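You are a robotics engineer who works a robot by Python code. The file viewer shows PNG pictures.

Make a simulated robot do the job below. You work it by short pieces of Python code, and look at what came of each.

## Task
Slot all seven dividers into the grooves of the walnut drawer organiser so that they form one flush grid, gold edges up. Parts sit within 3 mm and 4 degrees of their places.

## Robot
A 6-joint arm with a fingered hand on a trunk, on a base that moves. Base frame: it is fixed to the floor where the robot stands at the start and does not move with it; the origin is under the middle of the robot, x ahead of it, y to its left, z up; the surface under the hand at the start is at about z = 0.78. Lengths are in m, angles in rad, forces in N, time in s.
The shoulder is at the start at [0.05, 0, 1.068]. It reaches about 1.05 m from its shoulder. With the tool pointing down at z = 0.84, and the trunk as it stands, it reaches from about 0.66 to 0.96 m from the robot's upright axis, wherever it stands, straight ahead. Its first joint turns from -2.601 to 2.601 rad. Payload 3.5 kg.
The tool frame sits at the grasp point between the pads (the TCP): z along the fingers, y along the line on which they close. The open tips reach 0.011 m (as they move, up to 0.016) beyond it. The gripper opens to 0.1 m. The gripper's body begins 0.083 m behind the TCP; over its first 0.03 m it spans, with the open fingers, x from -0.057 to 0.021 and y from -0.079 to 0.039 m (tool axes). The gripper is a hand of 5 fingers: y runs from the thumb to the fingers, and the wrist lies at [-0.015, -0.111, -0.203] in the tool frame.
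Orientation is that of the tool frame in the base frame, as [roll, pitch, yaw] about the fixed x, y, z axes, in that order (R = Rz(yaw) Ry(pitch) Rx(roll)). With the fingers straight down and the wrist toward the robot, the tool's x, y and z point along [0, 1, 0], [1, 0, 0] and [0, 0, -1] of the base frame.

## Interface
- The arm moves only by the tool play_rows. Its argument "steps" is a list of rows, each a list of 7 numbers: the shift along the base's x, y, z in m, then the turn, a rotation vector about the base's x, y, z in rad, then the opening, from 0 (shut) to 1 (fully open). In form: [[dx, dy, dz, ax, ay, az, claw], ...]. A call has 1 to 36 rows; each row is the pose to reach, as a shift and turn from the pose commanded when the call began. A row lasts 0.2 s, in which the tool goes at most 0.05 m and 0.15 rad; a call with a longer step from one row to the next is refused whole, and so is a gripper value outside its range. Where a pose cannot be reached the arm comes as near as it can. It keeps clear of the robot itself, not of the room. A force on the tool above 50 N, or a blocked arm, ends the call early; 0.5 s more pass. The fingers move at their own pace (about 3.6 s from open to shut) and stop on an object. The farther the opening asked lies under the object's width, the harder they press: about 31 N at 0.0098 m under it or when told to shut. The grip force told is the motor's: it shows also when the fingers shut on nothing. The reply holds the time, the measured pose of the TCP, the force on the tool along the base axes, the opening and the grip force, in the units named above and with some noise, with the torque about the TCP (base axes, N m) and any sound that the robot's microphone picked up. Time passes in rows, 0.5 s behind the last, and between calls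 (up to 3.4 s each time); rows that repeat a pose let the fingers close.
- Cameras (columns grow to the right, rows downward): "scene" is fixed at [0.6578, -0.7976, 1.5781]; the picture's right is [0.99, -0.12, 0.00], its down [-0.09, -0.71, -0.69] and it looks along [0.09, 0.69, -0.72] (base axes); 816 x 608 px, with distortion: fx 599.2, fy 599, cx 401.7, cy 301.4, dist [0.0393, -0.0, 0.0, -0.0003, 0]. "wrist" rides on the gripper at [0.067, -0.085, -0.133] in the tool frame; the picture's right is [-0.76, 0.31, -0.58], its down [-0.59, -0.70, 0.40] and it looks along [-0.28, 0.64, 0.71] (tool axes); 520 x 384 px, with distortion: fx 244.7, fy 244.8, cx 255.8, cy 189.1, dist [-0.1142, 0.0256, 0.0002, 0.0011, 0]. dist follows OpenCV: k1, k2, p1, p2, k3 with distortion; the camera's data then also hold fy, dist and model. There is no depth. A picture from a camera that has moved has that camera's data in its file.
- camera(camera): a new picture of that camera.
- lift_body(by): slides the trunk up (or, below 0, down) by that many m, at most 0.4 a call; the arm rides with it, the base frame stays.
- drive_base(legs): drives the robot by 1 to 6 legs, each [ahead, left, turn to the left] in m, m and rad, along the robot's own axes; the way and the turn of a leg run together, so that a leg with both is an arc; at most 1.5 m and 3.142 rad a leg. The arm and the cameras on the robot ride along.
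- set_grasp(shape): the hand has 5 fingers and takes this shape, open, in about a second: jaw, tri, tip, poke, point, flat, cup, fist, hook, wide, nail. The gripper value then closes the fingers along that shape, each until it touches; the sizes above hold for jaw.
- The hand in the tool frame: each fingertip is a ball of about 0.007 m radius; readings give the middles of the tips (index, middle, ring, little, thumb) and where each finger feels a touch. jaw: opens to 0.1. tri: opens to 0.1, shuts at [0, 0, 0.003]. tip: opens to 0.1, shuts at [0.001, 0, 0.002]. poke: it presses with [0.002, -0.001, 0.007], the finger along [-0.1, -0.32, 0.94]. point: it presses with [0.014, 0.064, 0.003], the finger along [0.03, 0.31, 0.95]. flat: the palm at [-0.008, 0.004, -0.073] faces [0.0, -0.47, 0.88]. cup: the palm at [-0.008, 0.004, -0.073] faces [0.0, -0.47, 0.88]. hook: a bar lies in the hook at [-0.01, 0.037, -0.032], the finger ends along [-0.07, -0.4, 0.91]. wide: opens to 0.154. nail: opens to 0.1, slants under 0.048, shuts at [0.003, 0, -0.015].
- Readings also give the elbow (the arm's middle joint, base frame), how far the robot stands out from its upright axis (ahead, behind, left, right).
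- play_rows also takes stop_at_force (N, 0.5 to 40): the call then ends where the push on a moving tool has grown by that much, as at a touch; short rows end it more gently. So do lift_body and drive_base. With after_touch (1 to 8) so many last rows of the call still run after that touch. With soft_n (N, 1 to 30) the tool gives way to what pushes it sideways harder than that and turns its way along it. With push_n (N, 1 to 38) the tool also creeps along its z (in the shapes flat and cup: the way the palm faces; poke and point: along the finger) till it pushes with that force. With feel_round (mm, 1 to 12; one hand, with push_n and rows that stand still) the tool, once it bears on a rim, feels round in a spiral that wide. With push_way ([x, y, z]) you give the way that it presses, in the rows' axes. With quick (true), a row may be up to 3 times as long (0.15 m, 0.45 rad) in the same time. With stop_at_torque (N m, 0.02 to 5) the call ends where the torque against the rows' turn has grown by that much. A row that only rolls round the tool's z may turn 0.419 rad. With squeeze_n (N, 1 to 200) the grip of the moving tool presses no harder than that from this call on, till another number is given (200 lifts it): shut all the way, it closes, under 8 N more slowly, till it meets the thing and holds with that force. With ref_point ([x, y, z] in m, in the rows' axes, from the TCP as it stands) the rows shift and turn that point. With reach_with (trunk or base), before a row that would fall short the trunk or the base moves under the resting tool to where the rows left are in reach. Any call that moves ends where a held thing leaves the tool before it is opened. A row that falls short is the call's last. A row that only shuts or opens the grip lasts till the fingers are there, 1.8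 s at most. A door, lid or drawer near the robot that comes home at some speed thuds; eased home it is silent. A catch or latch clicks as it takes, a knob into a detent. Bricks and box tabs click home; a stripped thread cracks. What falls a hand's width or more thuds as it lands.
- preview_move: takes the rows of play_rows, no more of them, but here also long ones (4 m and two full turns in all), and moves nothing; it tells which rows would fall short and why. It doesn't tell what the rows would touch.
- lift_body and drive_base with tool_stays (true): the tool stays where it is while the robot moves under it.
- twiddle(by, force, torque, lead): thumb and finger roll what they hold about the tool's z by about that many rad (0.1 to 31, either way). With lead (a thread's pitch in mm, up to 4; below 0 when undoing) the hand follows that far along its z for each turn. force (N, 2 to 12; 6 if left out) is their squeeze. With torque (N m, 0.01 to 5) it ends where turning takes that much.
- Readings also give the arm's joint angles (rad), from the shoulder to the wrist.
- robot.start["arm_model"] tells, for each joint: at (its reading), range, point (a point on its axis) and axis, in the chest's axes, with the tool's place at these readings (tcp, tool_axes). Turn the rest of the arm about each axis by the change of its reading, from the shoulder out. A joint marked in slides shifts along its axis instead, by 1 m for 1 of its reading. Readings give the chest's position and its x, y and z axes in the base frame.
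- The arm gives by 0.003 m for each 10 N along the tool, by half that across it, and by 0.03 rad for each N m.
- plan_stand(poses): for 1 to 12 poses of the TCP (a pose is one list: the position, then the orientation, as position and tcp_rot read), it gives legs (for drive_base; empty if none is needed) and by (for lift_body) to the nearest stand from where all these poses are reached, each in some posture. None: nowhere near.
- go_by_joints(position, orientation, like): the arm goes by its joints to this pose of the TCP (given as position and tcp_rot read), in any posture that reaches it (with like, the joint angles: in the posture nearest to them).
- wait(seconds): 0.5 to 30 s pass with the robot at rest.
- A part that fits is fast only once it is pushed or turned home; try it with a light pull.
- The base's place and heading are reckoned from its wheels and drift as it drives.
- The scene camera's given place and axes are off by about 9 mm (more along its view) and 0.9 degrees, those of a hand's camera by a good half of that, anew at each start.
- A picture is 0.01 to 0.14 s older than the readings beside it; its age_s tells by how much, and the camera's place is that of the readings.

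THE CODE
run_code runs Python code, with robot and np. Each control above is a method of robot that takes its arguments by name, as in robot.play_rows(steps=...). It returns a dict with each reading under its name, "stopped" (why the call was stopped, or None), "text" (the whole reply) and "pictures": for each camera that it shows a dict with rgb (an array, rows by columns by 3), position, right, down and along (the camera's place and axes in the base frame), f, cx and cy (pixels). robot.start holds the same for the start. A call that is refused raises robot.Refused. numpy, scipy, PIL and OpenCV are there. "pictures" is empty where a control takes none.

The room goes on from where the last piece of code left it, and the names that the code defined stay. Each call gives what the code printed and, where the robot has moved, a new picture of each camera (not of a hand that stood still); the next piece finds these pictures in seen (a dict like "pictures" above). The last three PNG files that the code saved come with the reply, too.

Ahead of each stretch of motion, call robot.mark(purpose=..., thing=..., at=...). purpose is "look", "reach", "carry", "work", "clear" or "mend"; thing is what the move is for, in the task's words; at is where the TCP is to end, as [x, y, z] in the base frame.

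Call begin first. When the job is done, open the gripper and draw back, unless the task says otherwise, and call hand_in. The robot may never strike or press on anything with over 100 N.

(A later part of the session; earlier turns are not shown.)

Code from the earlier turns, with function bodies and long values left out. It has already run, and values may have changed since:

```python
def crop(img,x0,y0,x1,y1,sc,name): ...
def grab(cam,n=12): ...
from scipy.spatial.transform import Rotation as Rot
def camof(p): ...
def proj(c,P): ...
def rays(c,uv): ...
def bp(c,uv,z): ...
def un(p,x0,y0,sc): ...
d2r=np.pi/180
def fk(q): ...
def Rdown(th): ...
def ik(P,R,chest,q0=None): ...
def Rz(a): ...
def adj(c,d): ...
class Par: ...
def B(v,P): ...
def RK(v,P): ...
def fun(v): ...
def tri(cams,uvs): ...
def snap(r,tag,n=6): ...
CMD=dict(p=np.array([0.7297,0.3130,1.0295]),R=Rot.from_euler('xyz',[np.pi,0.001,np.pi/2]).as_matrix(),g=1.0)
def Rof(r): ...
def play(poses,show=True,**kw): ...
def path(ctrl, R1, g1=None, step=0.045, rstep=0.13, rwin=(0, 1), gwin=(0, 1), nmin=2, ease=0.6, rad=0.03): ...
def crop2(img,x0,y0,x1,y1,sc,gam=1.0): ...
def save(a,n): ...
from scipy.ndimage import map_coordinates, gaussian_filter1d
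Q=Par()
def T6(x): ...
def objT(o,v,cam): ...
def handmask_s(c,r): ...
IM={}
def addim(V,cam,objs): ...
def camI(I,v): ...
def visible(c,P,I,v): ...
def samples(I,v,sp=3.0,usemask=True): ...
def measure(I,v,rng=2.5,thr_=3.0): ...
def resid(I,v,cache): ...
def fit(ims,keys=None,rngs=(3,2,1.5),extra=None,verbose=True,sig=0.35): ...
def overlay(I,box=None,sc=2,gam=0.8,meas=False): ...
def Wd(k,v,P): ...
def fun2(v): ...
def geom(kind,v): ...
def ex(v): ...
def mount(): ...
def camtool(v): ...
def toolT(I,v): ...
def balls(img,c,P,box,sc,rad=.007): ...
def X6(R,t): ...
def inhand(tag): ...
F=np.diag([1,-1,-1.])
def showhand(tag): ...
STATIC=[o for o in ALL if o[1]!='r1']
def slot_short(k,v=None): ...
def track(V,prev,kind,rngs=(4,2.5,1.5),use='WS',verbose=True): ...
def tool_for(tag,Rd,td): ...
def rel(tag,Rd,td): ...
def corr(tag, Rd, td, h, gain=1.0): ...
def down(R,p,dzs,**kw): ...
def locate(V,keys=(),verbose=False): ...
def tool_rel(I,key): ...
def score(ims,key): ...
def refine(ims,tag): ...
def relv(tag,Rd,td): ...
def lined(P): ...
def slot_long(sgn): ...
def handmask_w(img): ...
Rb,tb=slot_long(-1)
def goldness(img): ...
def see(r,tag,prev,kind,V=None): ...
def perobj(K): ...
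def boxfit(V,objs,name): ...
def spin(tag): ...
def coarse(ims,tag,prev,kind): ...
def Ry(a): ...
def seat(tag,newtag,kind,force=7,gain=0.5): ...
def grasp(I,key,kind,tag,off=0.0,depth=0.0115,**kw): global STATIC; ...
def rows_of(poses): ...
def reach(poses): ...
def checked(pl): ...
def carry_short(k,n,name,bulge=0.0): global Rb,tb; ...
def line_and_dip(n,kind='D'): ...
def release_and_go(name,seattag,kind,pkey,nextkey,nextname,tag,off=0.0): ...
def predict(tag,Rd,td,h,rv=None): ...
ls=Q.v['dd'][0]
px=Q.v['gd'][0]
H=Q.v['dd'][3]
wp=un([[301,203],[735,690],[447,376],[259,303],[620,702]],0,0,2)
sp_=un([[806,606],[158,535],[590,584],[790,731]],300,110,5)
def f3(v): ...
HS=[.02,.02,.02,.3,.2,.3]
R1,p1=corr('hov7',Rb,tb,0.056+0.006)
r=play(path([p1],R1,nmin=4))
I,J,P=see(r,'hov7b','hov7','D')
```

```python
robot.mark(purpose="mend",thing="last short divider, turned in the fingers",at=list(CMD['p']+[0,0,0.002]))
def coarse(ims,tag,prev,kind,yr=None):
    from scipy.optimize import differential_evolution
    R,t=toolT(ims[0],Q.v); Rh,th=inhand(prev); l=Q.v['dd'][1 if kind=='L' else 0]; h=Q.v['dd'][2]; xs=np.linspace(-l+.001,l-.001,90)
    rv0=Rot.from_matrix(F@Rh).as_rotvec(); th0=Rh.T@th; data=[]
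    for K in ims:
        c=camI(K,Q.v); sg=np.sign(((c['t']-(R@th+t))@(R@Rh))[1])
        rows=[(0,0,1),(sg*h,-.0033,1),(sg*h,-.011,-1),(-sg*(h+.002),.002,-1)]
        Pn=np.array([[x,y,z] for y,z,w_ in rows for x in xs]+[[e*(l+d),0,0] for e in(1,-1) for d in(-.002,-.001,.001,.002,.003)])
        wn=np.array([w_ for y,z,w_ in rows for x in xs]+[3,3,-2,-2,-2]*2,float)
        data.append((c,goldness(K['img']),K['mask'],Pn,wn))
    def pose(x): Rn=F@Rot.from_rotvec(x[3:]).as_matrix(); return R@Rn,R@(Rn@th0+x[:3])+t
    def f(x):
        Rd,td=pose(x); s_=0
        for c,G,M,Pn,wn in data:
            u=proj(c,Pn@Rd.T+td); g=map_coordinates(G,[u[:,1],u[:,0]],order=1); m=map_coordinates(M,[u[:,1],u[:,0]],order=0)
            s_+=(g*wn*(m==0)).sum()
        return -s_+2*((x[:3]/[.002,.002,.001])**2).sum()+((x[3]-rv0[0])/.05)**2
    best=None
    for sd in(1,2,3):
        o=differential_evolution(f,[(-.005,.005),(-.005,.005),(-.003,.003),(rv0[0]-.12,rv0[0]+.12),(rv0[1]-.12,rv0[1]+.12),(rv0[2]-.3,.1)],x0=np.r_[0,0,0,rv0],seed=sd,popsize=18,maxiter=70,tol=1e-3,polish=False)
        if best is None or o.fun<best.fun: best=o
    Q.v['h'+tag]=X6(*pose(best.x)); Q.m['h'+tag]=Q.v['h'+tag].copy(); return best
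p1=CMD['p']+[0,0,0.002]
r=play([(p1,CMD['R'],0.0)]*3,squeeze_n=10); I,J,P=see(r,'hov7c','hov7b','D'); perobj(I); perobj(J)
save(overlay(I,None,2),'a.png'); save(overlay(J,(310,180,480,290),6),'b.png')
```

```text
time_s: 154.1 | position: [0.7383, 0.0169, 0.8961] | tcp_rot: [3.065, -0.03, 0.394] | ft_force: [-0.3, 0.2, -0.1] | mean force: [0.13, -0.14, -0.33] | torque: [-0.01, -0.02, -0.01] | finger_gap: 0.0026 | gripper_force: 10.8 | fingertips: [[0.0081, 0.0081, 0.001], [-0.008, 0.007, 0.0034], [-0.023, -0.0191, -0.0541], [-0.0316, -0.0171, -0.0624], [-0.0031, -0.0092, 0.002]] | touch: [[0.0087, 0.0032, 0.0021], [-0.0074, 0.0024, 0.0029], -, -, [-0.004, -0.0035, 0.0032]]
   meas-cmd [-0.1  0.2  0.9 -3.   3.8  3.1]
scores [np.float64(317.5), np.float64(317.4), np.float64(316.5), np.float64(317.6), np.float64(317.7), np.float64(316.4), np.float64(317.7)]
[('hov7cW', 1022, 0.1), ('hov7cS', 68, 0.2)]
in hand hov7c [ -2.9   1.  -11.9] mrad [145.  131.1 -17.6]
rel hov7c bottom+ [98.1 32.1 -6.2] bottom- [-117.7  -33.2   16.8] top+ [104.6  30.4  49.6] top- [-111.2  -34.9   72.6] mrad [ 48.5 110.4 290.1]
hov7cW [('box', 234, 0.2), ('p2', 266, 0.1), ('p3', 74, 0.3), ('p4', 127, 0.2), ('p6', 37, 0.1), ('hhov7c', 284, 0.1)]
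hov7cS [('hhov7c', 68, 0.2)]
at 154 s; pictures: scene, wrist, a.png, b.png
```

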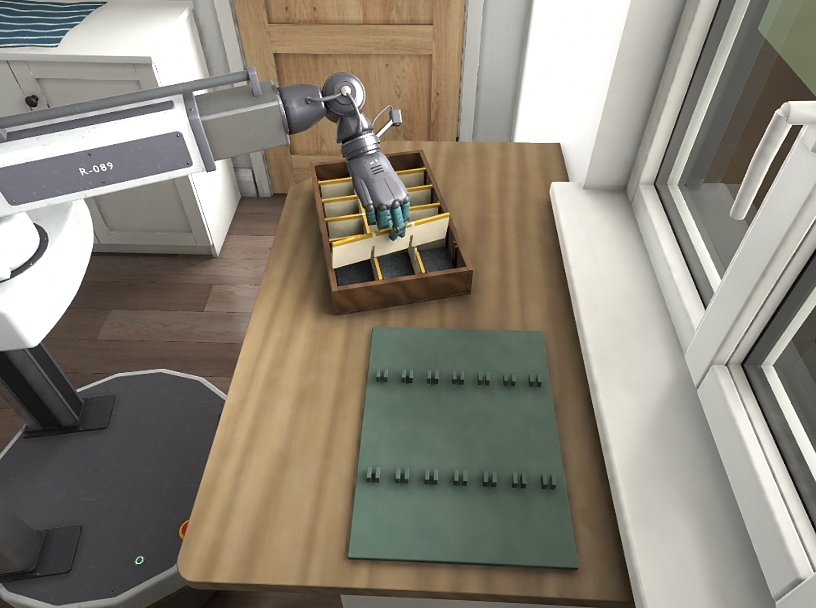

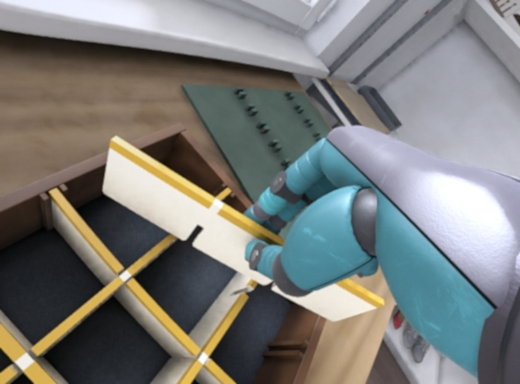

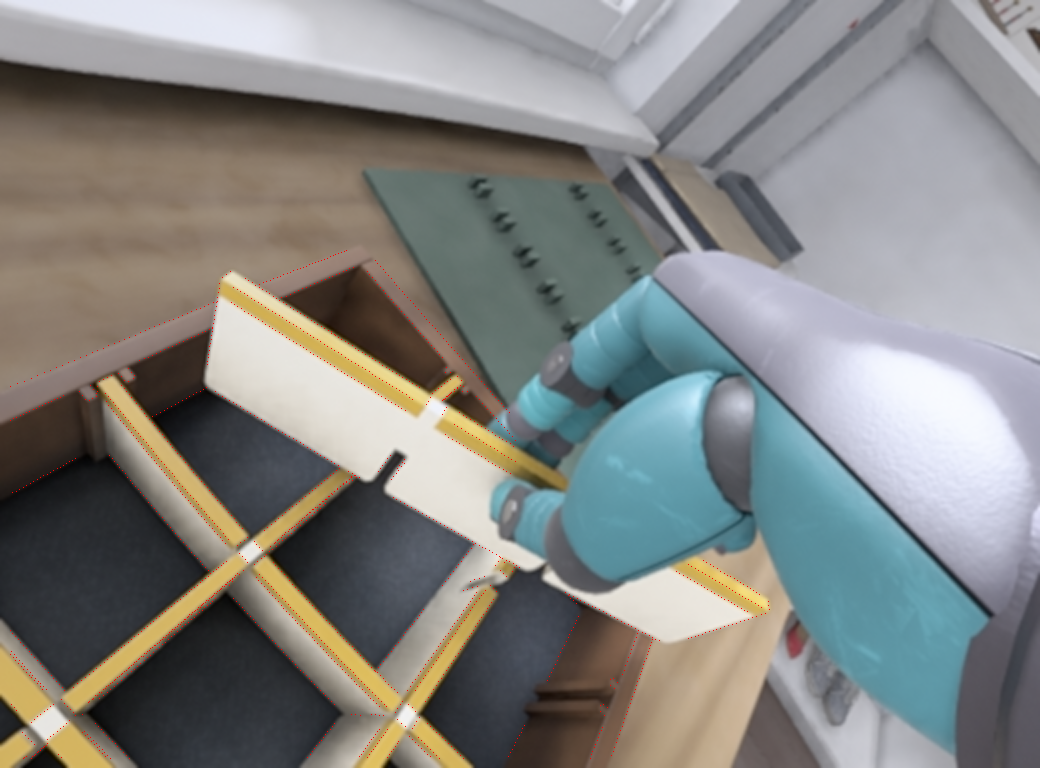

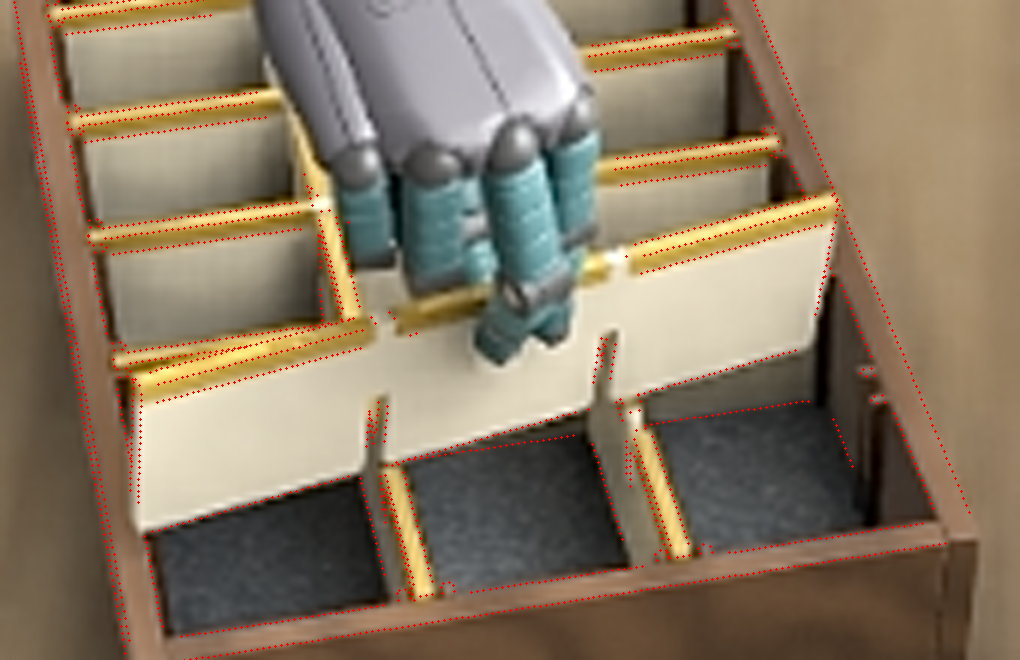

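```python
Ra,pa=corr('hov7c',Rb@Rz(0.285)@Ry(0.06),tb+Rb@[-0.004,-0.001,0],0.056+0.010)
Rc,pc=corr('hov7c',Rb@Rz(0.24)@Ry(0.01),tb+Rb@[-0.001,0,0],0.056+0.011)
Rd2,pd2=corr('hov7c',Rb@Rz(0.13),tb,0.056+0.010)
Re,pe=corr('hov7c',Rb@Rz(0.04),tb,0.056+0.009)
R1,p1=corr('hov7c',Rb,tb,0.056+0.008)
r=play(checked([(pa,Ra,0.),(pc,Rc,0.),(pd2,Rd2,0.),(pe,Re,0.),(p1,R1,0.)])); I,J,P=see(r,'hov7d','hov7c','D'); perobj(I); perobj(J)
save(overlay(I,None,2),'a.png'); save(overlay(J,(310,180,480,290),6),'b.png')
```

```text
time_s: 155.4 | position: [0.7431, 0.0203, 0.9003] | tcp_rot: [2.998, -0.134, 0.115] | ft_force: [0.4, -0.1, 0.4] | torque: [0.01, 0.01, -0.02] | finger_gap: 0.0031 | gripper_force: 10.0 | fingertips: [[0.0081, 0.009, 0.002], [-0.0088, 0.0051, 0.0036], [-0.023, -0.0191, -0.0541], [-0.0316, -0.0171, -0.0624], [-0.0013, -0.009, 0.0028]] | touch: [[0.0094, 0.0039, 0.002], [-0.0079, 0.0003, 0.0033], -, -, [-0.0016, -0.0038, 0.0028]]
   meas-cmd [ 0.1  2.6  1.8 -2.1  0.8  8.8]
scores [np.float64(331.9), np.float64(332.0), np.float64(331.8), np.float64(332.3), np.float64(332.0), np.float64(149.4), np.float64(148.7)]
[('hov7dW', 933, 0.1), ('hov7dS', 66, 0.15)]
in hand hov7d [ -1.6  -0.8 -10.9] mrad [  59.    70.1 -199.9]
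rel hov7d bottom+ [116.8 -22.2  17.9] bottom- [-105.6   16.8   -1.1] top+ [112.8 -17.9  73.8] top- [-109.6   21.1   54.8] mrad [ -70.4  -78.  -175.8]
hov7dW [('box', 180, 0.3), ('p2', 266, 0.1), ('p3', 93, 0.1), ('p4', 96, 0.2), ('hhov7d', 298, 0.1)]
hov7dS [('hhov7d', 66, 0.15)]
at 155 s; pictures: scene, wrist, a.png, b.png
```

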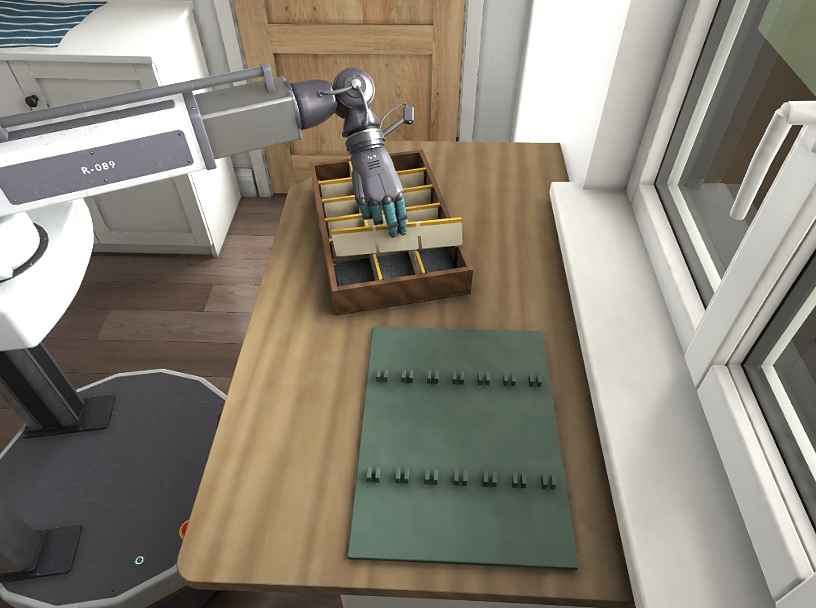

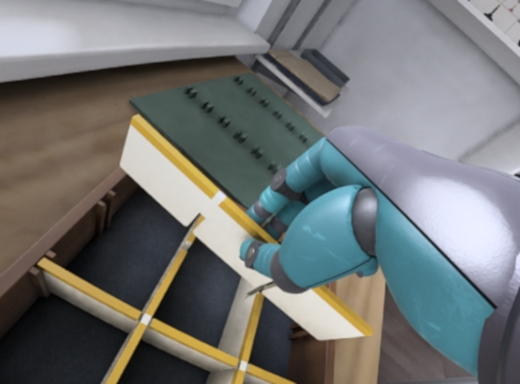

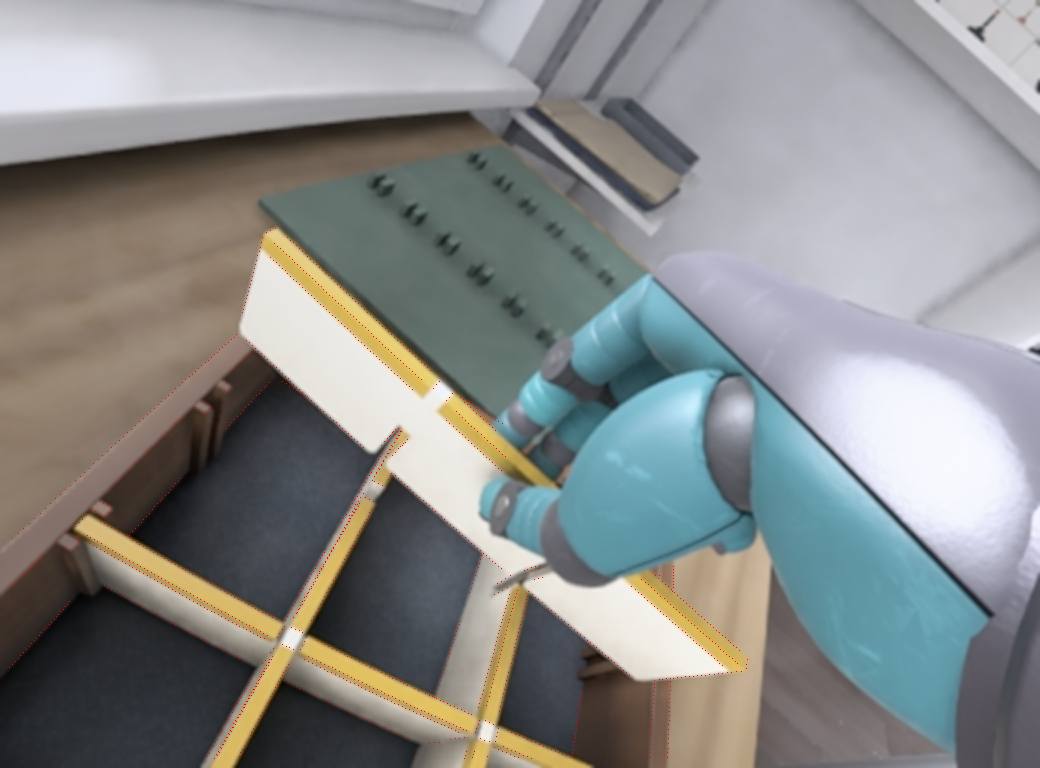

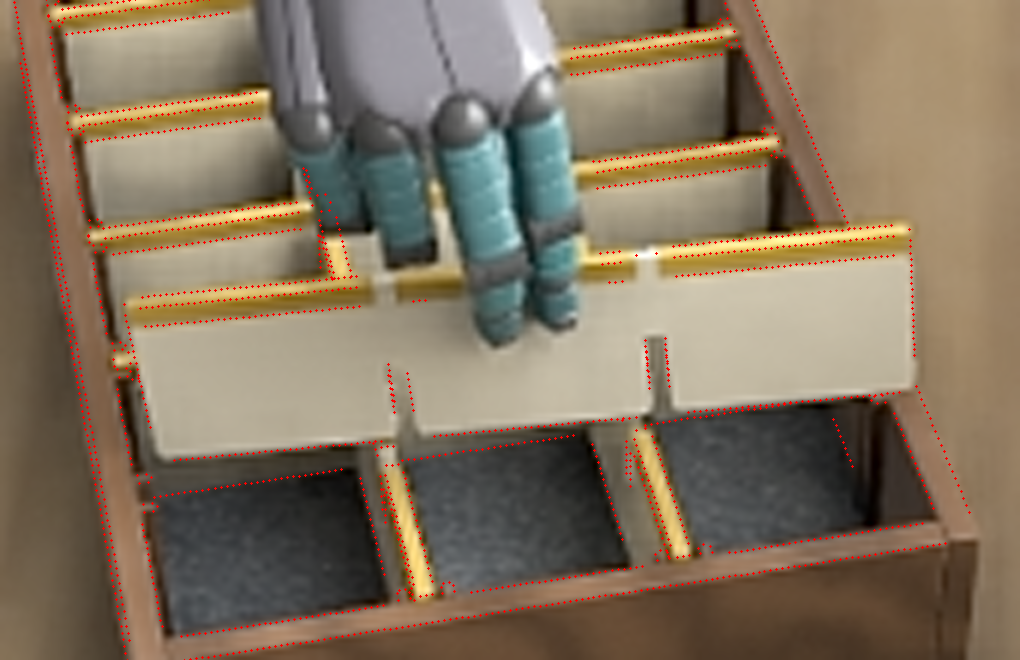

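```python
Ra,pa=corr('hov7d',Rb@Rz(-0.15)@Ry(-0.03)@Rot.from_rotvec([-0.04,0,0]).as_matrix(),tb+Rb@[0.001,0.001,0],0.056+0.0085)
Rc,pc=corr('hov7d',Rb@Rz(-0.06),tb,0.056+0.0075)
R1,p1=corr('hov7d',Rb@Rz(0.003),tb,0.056+0.006)
r=play([(pa,Ra,0.),(pc,Rc,0.),(p1,R1,0.)]); I,J,P=see(r,'hov7e','hov7d','D'); perobj(I); perobj(J)
save(overlay(I,None,2),'a.png'); save(overlay(J,(310,180,480,290),6),'b.png')
```

```text
time_s: 156.4 | position: [0.7397, 0.0179, 0.8975] | tcp_rot: [3.077, -0.058, 0.282] | ft_force: [0.9, 0.6, 0.2] | torque: [-0.02, 0.01, -0.02] | finger_gap: 0.0029 | gripper_force: 10.0 | fingertips: [[0.0081, 0.009, 0.002], [-0.0088, 0.0051, 0.0036], [-0.023, -0.0191, -0.0541], [-0.0316, -0.0171, -0.0624], [-0.0002, -0.0087, 0.0031]] | touch: [[0.0088, 0.0041, 0.0023], [-0.0083, 0.0001, 0.0035], -, -, [-0.0011, -0.0034, 0.0048]]
   meas-cmd [-1.2  0.8  1.7 -3.8  6.5  4.9]
scores [np.float64(310.6), np.float64(310.5), np.float64(310.5), np.float64(310.5), np.float64(310.6), np.float64(134.2), np.float64(134.0)]
[('hov7eW', 881, 0.1), ('hov7eS', 53, 0.2)]
in hand hov7e [ -0.9  -0.8 -10.8] mrad [  43.9   73.1 -229.7]
rel hov7e bottom+ [113.1  -4.9   4.9] bottom- [-113.4    2.3    6.1] top+ [113.5  -3.9  61.1] top- [-113.1    3.3   62.3] mrad [-17.1   5.6 -31.7]
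hov7eW [('box', 191, 0.2), ('p2', 198, 0.1), ('p3', 69, 0.1), ('p4', 109, 0.2), ('p6', 26, 0.1), ('hhov7e', 288, 0.1)]
hov7eS [('hhov7e', 53, 0.2)]
at 156 s; pictures: scene, wrist, a.png, b.png
```

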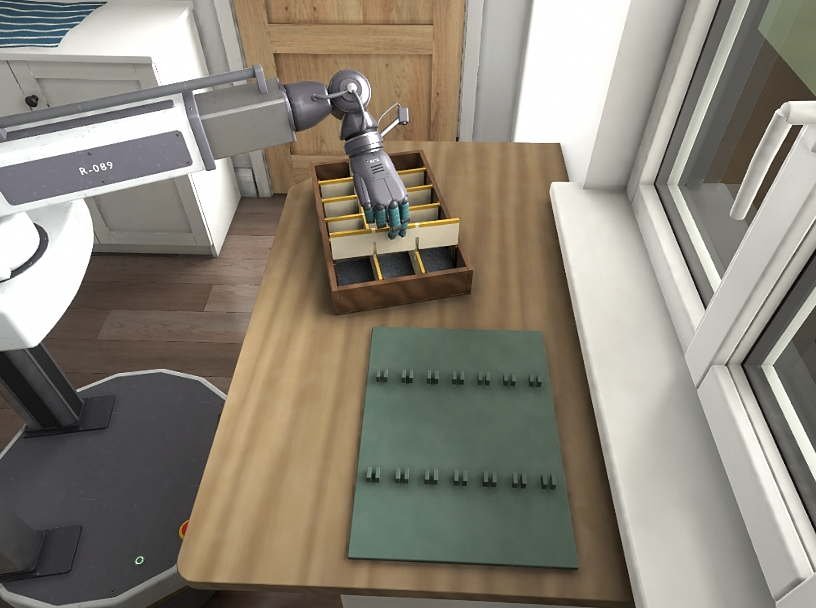

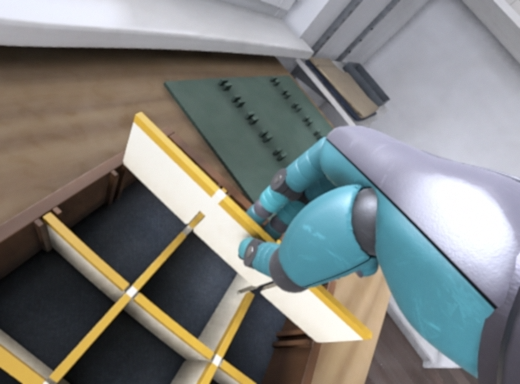

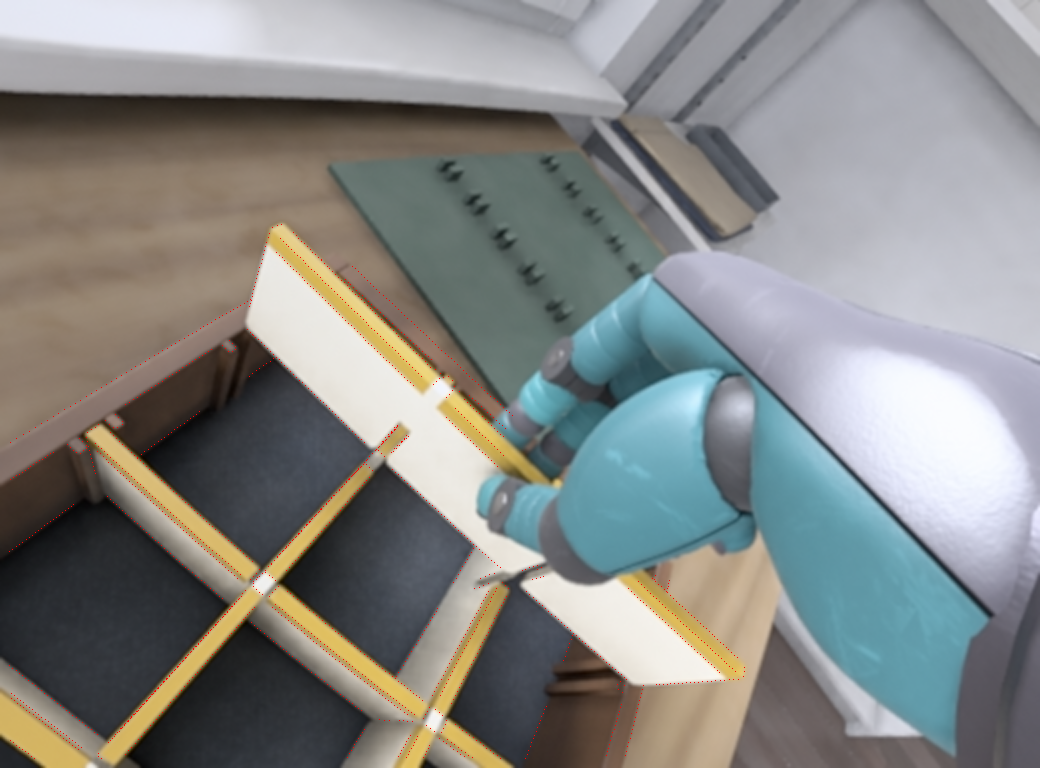

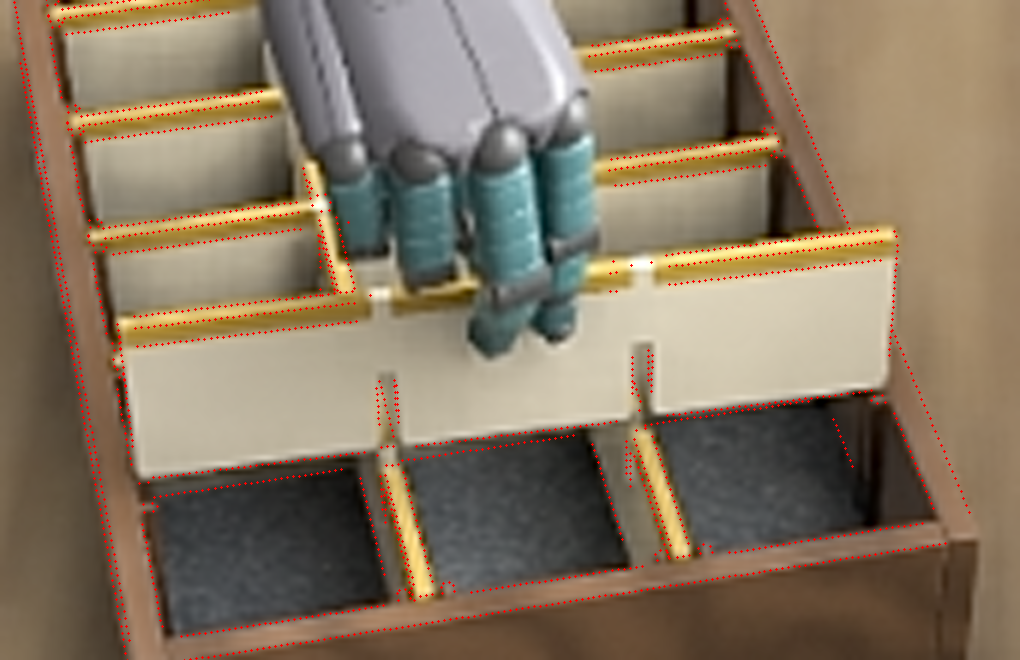

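```python
robot.mark(purpose="carry",thing="last short divider (slots down)",at=[tb[0],tb[1],0.835])
R1,p1=corr('hov7e',Rb@Rz(0.005),tb,0.056+0.003)
r=play([(p1,R1,0.)]); I,J,P=see(r,'hov7f','hov7e','D')
drift=Rot.from_matrix(F@inhand('hov7f')[0]).as_rotvec()[2]-Rot.from_matrix(F@inhand('hov7e')[0]).as_rotvec()[2]; print('drift',drift)
if lined(P) and abs(drift)<0.015:
    R1,p1=corr('hov7f',Rb@Rz(-drift*0.7),tb,0.0575,gain=0.8)
    r=down(R1,p1,[0,.003,.006,.010,.014,.018],stop_at_force=4); I,J,P=see(r,'in7','hov7f','D')
save(overlay(I,None,2),'a.png'); save(overlay(J,(310,180,480,290),6),'b.png')
```

```text
time_s: 157.0 | position: [0.7411, 0.019, 0.8942] | tcp_rot: [3.095, -0.07, 0.315] | ft_force: [0.0, -0.2, 0.0] | torque: [-0.01, 0.0, 0.03] | finger_gap: 0.0029 | gripper_force: 9.3 | fingertips: [[0.0081, 0.009, 0.002], [-0.0088, 0.0051, 0.0036], [-0.023, -0.0191, -0.0541], [-0.0316, -0.0171, -0.0624], [-0.0002, -0.0087, 0.0031]] | touch: [[0.0087, 0.0047, 0.0021], [-0.0079, 0.0006, 0.0046], -, -, [-0.0005, -0.0035, 0.0042]]
   meas-cmd [ 0.3  1.3  1.1 -0.8  4.3  2.4]
scores [np.float64(312.3), np.float64(312.2), np.float64(312.3), np.float64(312.2), np.float64(312.5), np.float64(126.9), np.float64(132.3)]
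[('hov7fW', 926, 0.1), ('hov7fS', 42, 0.1)]
in hand hov7f [ -0.8  -0.8 -10.8] mrad [  42.1   73.9 -231.9]
rel hov7f bottom+ [114.4   1.3   2.4] bottom- [-112.3    0.7    1.9] top+ [114.3   1.3  58.6] top- [-112.4    0.6   58.1] mrad [ 0.8 -2.   2.9]
drift -0.002160032620400376
time_s: 158.6 | position: [0.7404, 0.0175, 0.8746] | tcp_rot: [3.095, -0.07, 0.315] | ft_force: [-0.8, 0.5, -0.2] | torque: [-0.03, 0.0, 0.0] | finger_gap: 0.0029 | gripper_force: 10.3 | fingertips: [[0.0081, 0.009, 0.002], [-0.0088, 0.0051, 0.0036], [-0.023, -0.0191, -0.0541], [-0.0316, -0.0171, -0.0624], [-0.0002, -0.0087, 0.0031]] | touch: [[0.0086, 0.0034, 0.0019], [-0.0084, 0.0, 0.0043], -, -, [-0.0008, -0.0039, 0.0045]]
   meas-cmd [ 0.3  0.7  0.4 -0.1  2.8  3.5]
scores [np.float64(329.4), np.float64(330.7), np.float64(330.2), np.float64(329.4), np.float64(329.3), np.float64(153.0), np.float64(147.5)]
[('in7W', 1068, 0.1), ('in7S', 66, 0.18)]
in hand in7 [ -0.7  -0.8 -10.9] mrad [  45.1   81.4 -233.3]
rel in7 bottom+ [113.2  -0.2 -17.9] bottom- [-113.5   -0.4  -16.5] top+ [113.5  -0.4  38.3] top- [-113.1   -0.5   39.7] mrad [2.9 6.  0.7]
at 159 s; pictures: scene, wrist, a.png, b.png
```

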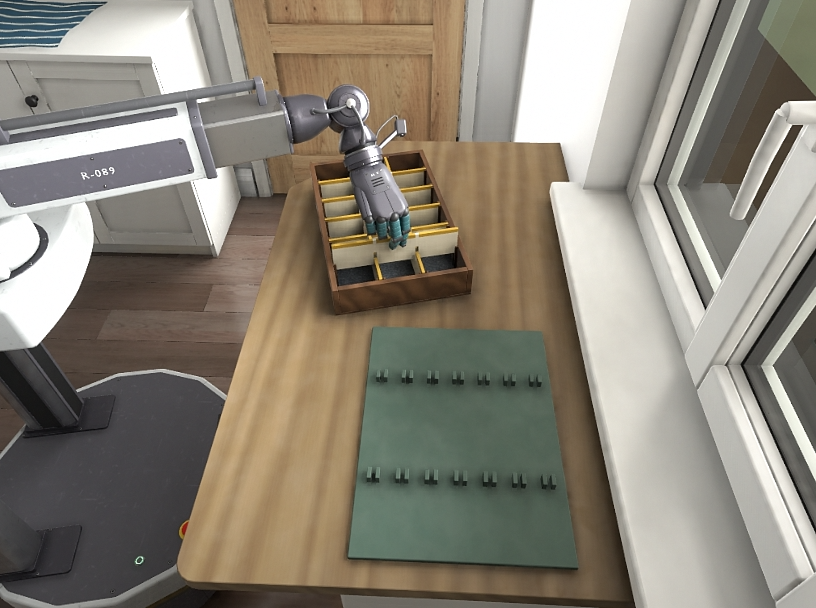

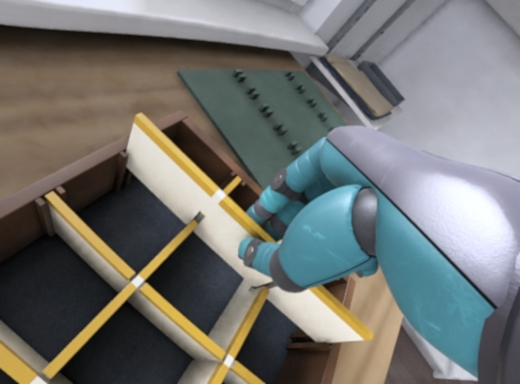

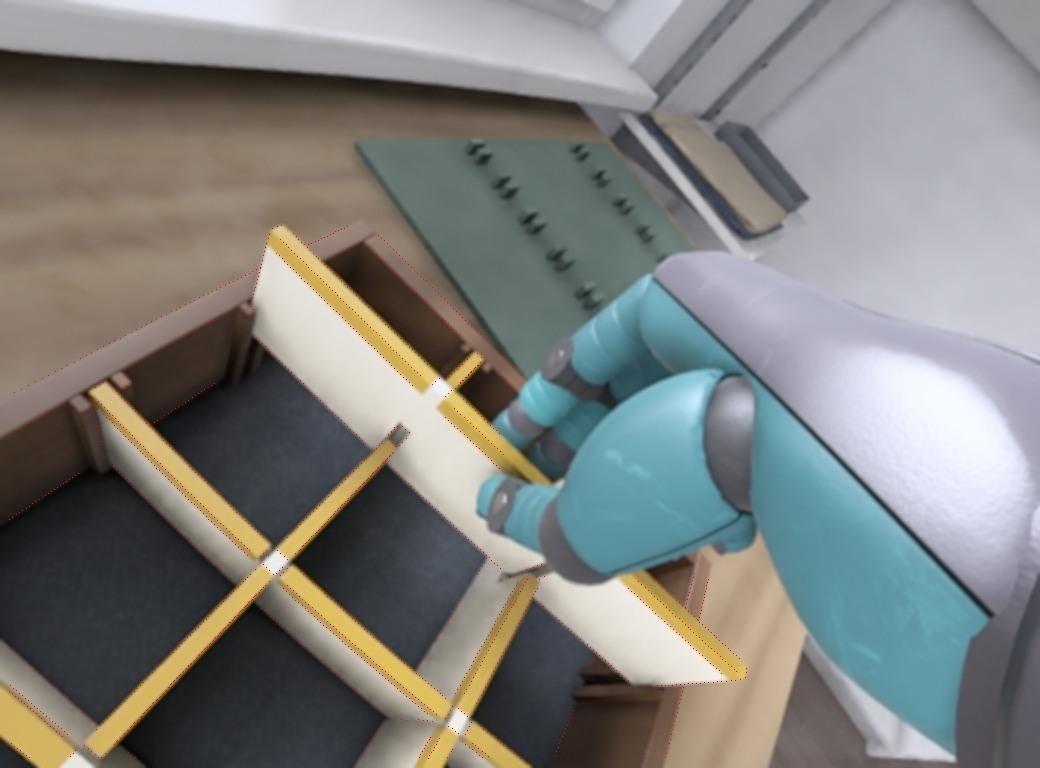

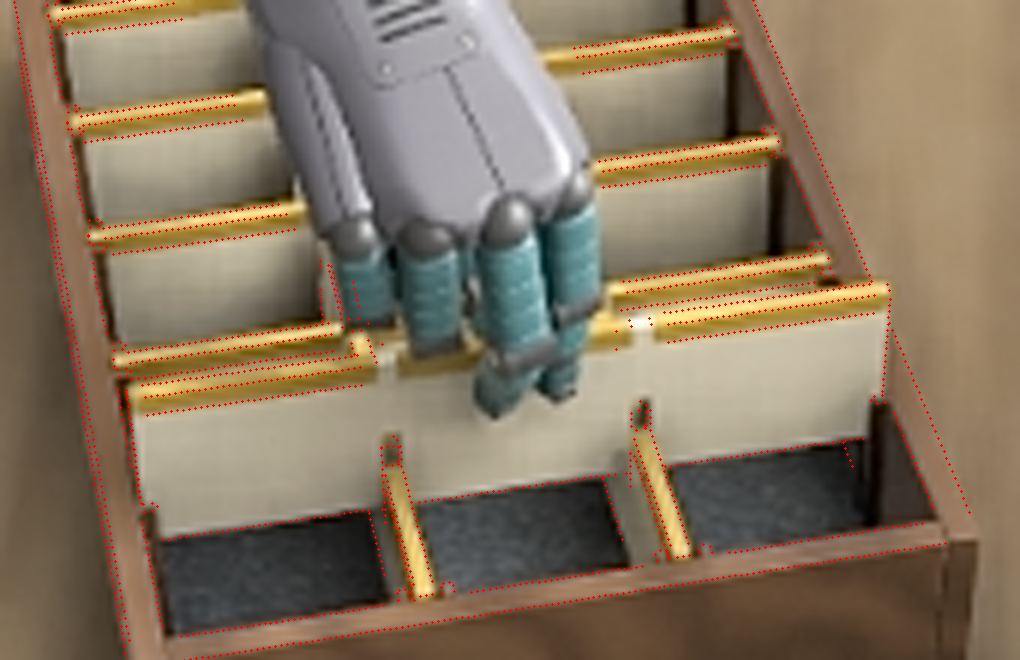

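```python
r,I,J,P=seat('in7','seat7','D',force=6,gain=0.7)
save(overlay(I,None,2),'a.png')
```

```text
time_s: 161.0 | position: [0.7384, 0.0177, 0.8369] | tcp_rot: [3.095, -0.072, 0.316] | ft_force: [0.5, 0.4, 0.3] | torque: [-0.01, 0.02, 0.0] | finger_gap: 0.0029 | gripper_force: 9.7 | fingertips: [[0.0081, 0.009, 0.002], [-0.0088, 0.0051, 0.0036], [-0.023, -0.0191, -0.0541], [-0.0316, -0.0171, -0.0624], [-0.0002, -0.0087, 0.0031]] | touch: [[0.0091, 0.0035, 0.0014], [-0.0076, -0.0003, 0.0042], -, -, [-0.0011, -0.004, 0.004]]
   meas-cmd [-1.6  0.6  2.8  2.2  5.2  5. ]
scores [np.float64(271.9), np.float64(272.0), np.float64(272.1), np.float64(253.2), np.float64(272.1), np.float64(112.9), np.float64(271.7)]
[('seat7W', 1117, 0.1), ('seat7S', 34, 0.1)]
in hand seat7 [ -0.3  -0.8 -11.1] mrad [  39.3   76.5 -238.8]
rel seat7 bottom+ [113.3  -0.4 -55.4] bottom- [-113.4    0.5  -55.9] top+ [113.2  -0.4   0.8] top- [-113.5    0.5    0.3] mrad [-1.3 -2.  -4. ]
at 161 s; pictures: scene, wrist, a.png
```

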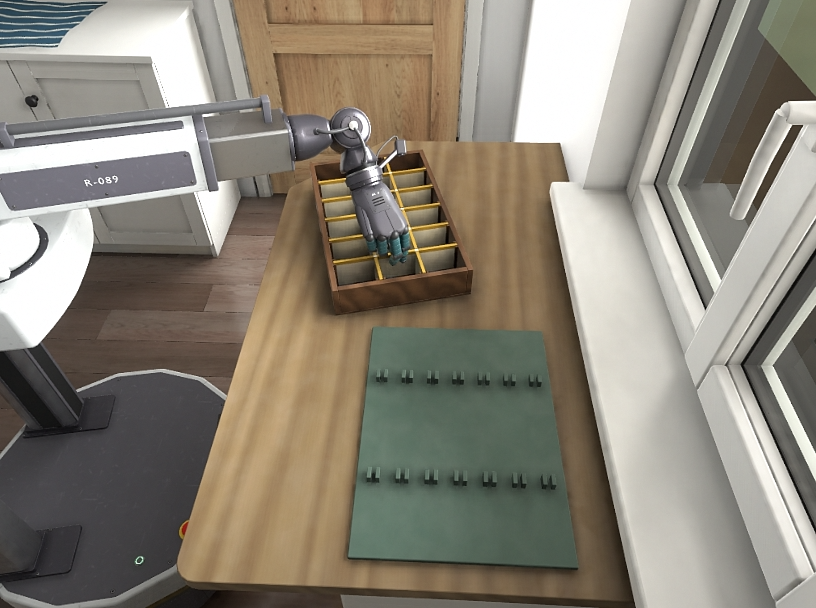

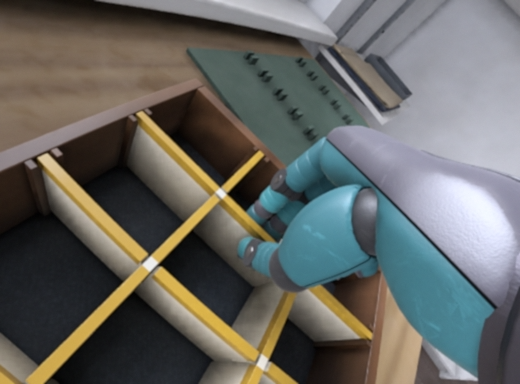

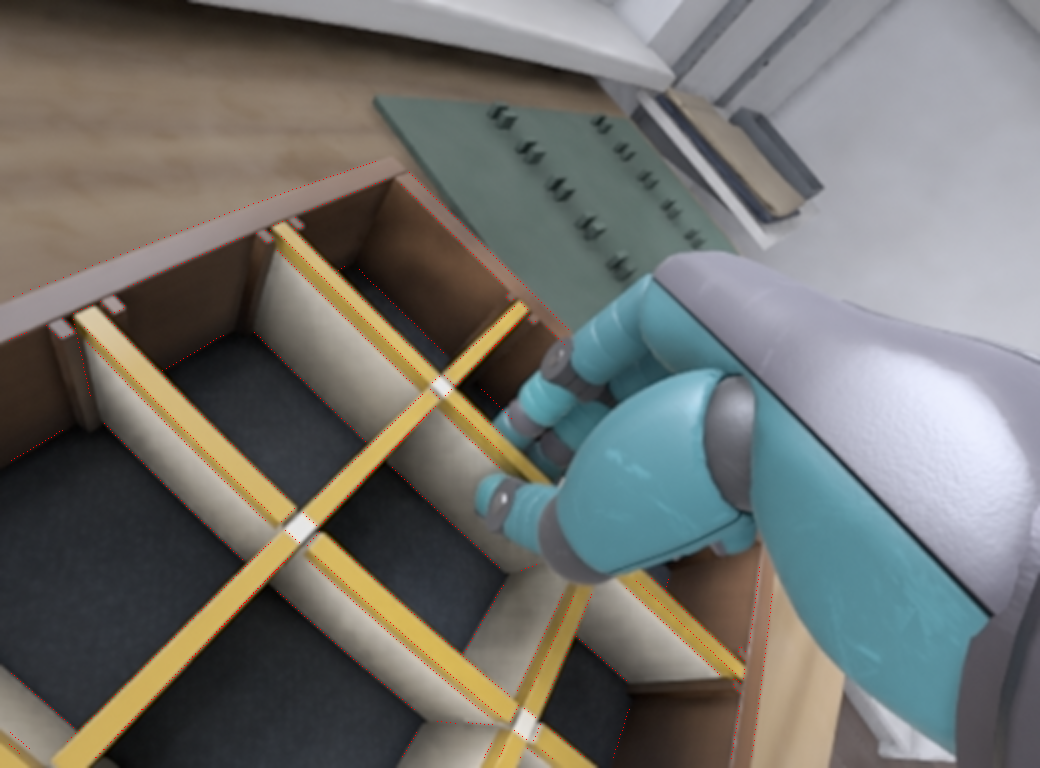

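```python
end=np.array([0.73,0.20,1.04])
robot.mark(purpose="clear",thing="last short divider (slots down)",at=list(end))
r=play([(CMD['p'],CMD['R'],0.25)])
Q.add('p7',Q.v['hseat7'],HS); STATIC.append(('D','p7'))
r=play(checked(path([CMD['p']+[0,0,0.08],end],Rdown(0.32),1.0,rwin=(0.2,1),gwin=(0.15,0.7))))
V=snap(r,'final',10); I,J=locate(V)
NOM={'p1':slot_short(1),'p2':slot_short(-1),'p3':slot_long(1),'p4':slot_long(-1),'p5':slot_short(2),'p6':slot_short(0),'p7':slot_short(-2)}
for k in NOM: Q.m[k]=Q.v[k].copy(); Q.s[k]=np.array([.003,.003,.003,.03,.03,.03])
fit([I,J],['nfinalW']+list(NOM),rngs=(2,1.5),verbose=False); perobj(I); perobj(J)
for k,(Rn,tn) in NOM.items():
    R_,t_=T6(Q.v[k]); print(k,'mm',np.round(Rn.T@(t_-tn)*1000,1),'deg',np.round(Rot.from_matrix(Rn.T@R_).as_rotvec()/d2r,2))
boxfit(V,J['objs'],'final')
save(crop2(I['img'],0,0,520,384,2),'a.png'); save(crop2(J['img'],300,140,480,320,6),'b.png')
```

```text
time_s: 162.7 | position: [0.7383, 0.0176, 0.8366] | tcp_rot: [3.095, -0.07, 0.315] | ft_force: [-1.2, 0.1, 0.8] | mean force: [0.13, -0.02, 0.25] | torque: [0.02, 0.0, 0.02] | finger_gap: 0.0294 | gripper_force: 0.1 | fingertips: [[0.0086, 0.023, 0.0042], [-0.0089, 0.02, 0.0037], [-0.0238, -0.0171, -0.0414], [-0.0327, -0.0155, -0.0484], [-0.0006, -0.0213, 0.0034]]
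   meas-cmd [-1.7  0.5  2.5  1.6  7.2  4. ]
time_s: 165.3 | position: [0.729, 0.2006, 1.0405] | tcp_rot: [3.139, 0.002, 0.329] | ft_force: [0.6, -0.3, -0.3] | torque: [-0.03, 0.01, 0.02] | finger_gap: 0.0997 | gripper_force: 0.0 | fingertips: [[0.0082, 0.0546, -0.0002], [-0.0087, 0.0575, 0.0042], [-0.0238, -0.0171, -0.0414], [-0.0327, -0.0155, -0.0484], [0.0002, -0.0577, 0.0033]]
   meas-cmd [-1.   0.6  0.5 -3.1  1.1  9. ]
[('finalW', 1134, 0.2)]
[('finalW', 1136, 0.1), ('finalS', 525, 0.1)]
finalW [('box', 400, 0.29), ('p1', 84, 0.01), ('p2', 144, 0.1), ('p3', 76, 0.1), ('p4', 113, 0.1), ('p5', 105, 0.01), ('p6', 81, 0.08), ('p7', 133, 0.19)]
finalS [('box', 265, 0.1), ('p1', 32, 0.1), ('p2', 34, 0.1), ('p3', 41, 0.11), ('p4', 39, 0.1), ('p5', 32, 0.12), ('p6', 40, 0.1), ('p7', 42, 0.1)]
p1 mm [-0.9 -0.8  0.9] deg [ 0.75 -0.19 -0.06]
p2 mm [-0.5 -0.5  0.8] deg [ 0.48 -0.16 -0.01]
p3 mm [-0.   0.3  1.3] deg [-0.06 -0.05  0.12]
p4 mm [0.2 0.  1.4] deg [-0.55 -0.22  0.12]
p5 mm [ 0.1 -0.7  0.9] deg [ 0.76 -0.21 -0.09]
p6 mm [-0.3 -0.6  0.9] deg [ 0.82 -0.12 -0.17]
p7 mm [ 0.2 -0.   0.8] deg [ 0.27 -0.09 -0.2 ]
final [ 0.02 -0.    0.67]
at 165 s; pictures: scene, wrist, a.png, b.png
```

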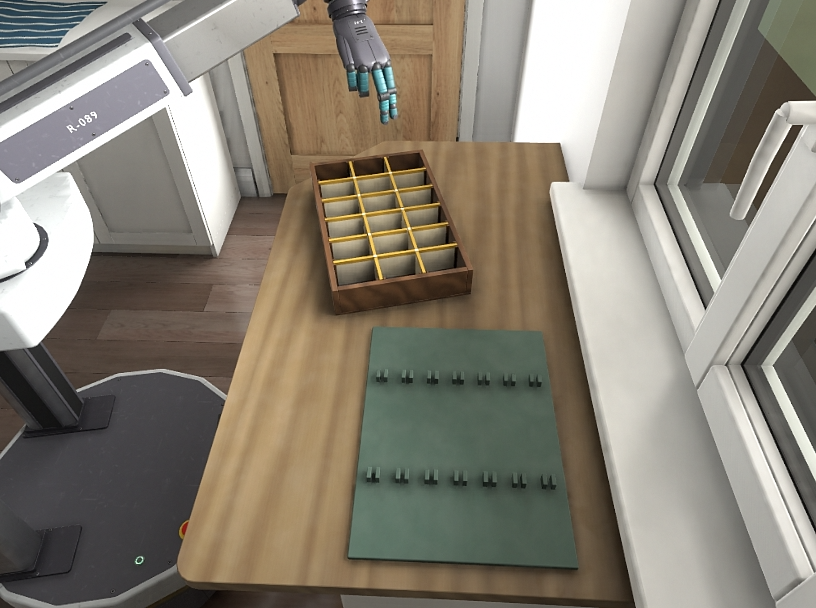

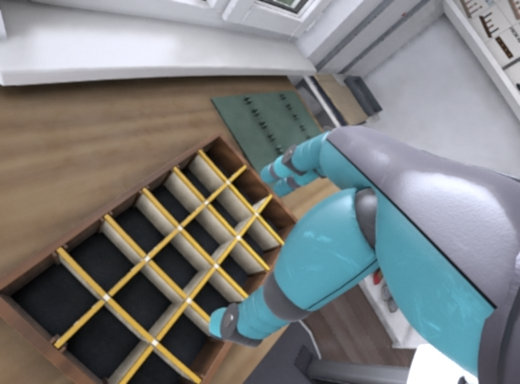

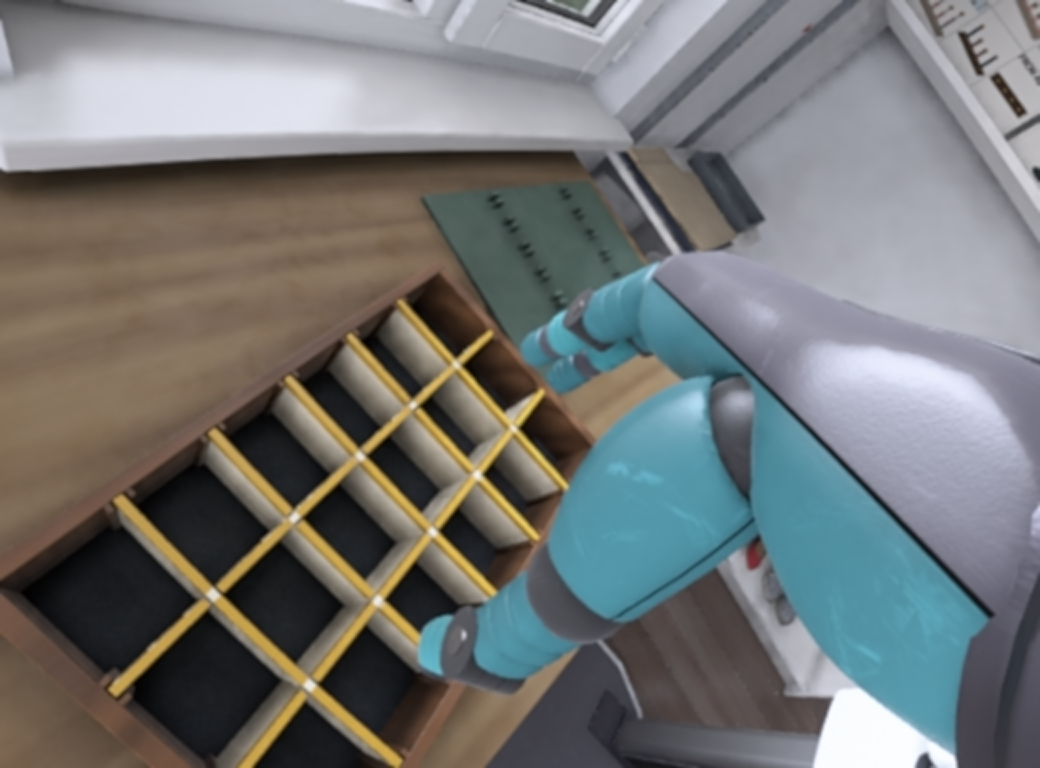

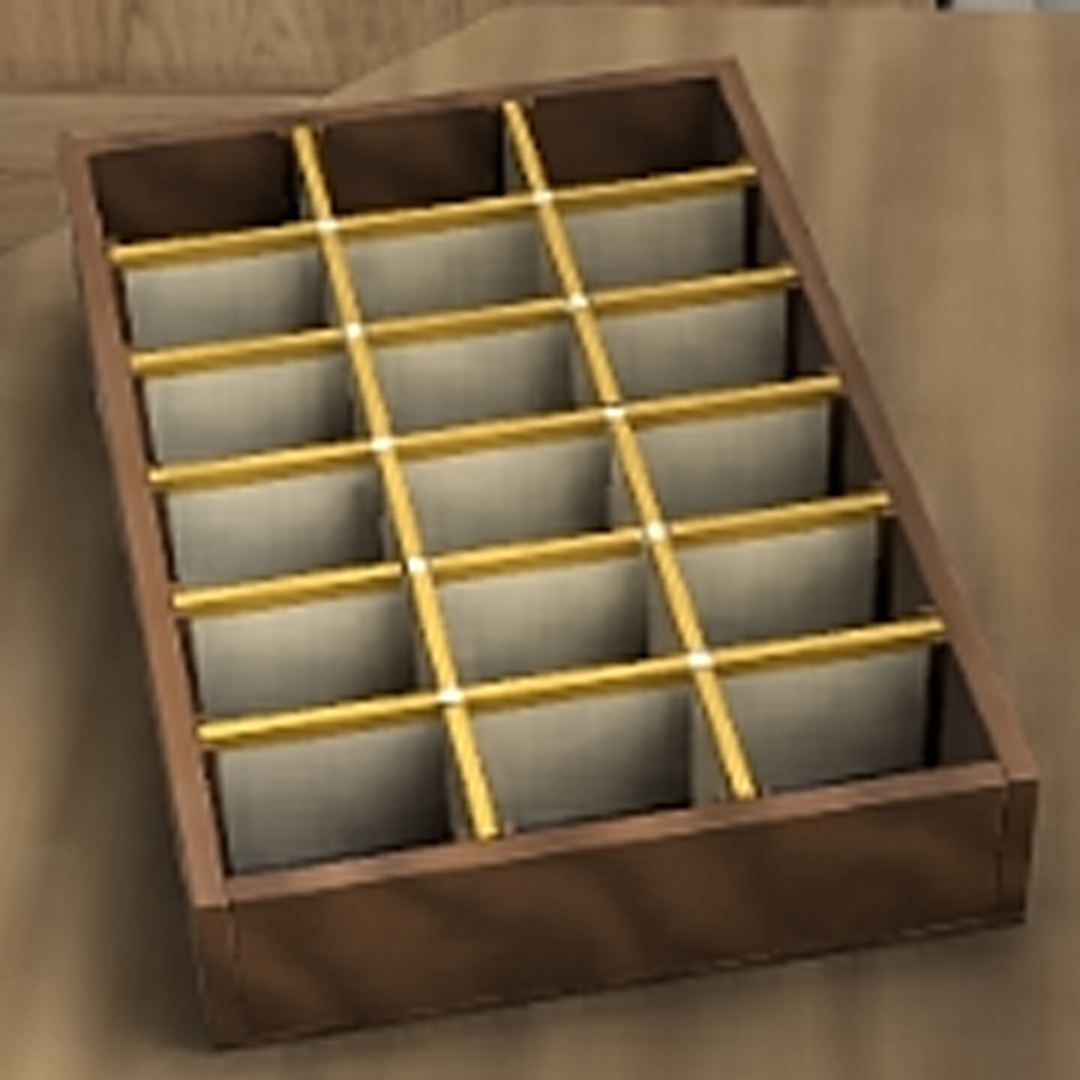

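Request:
hand_in()

```text
Handed in.
```

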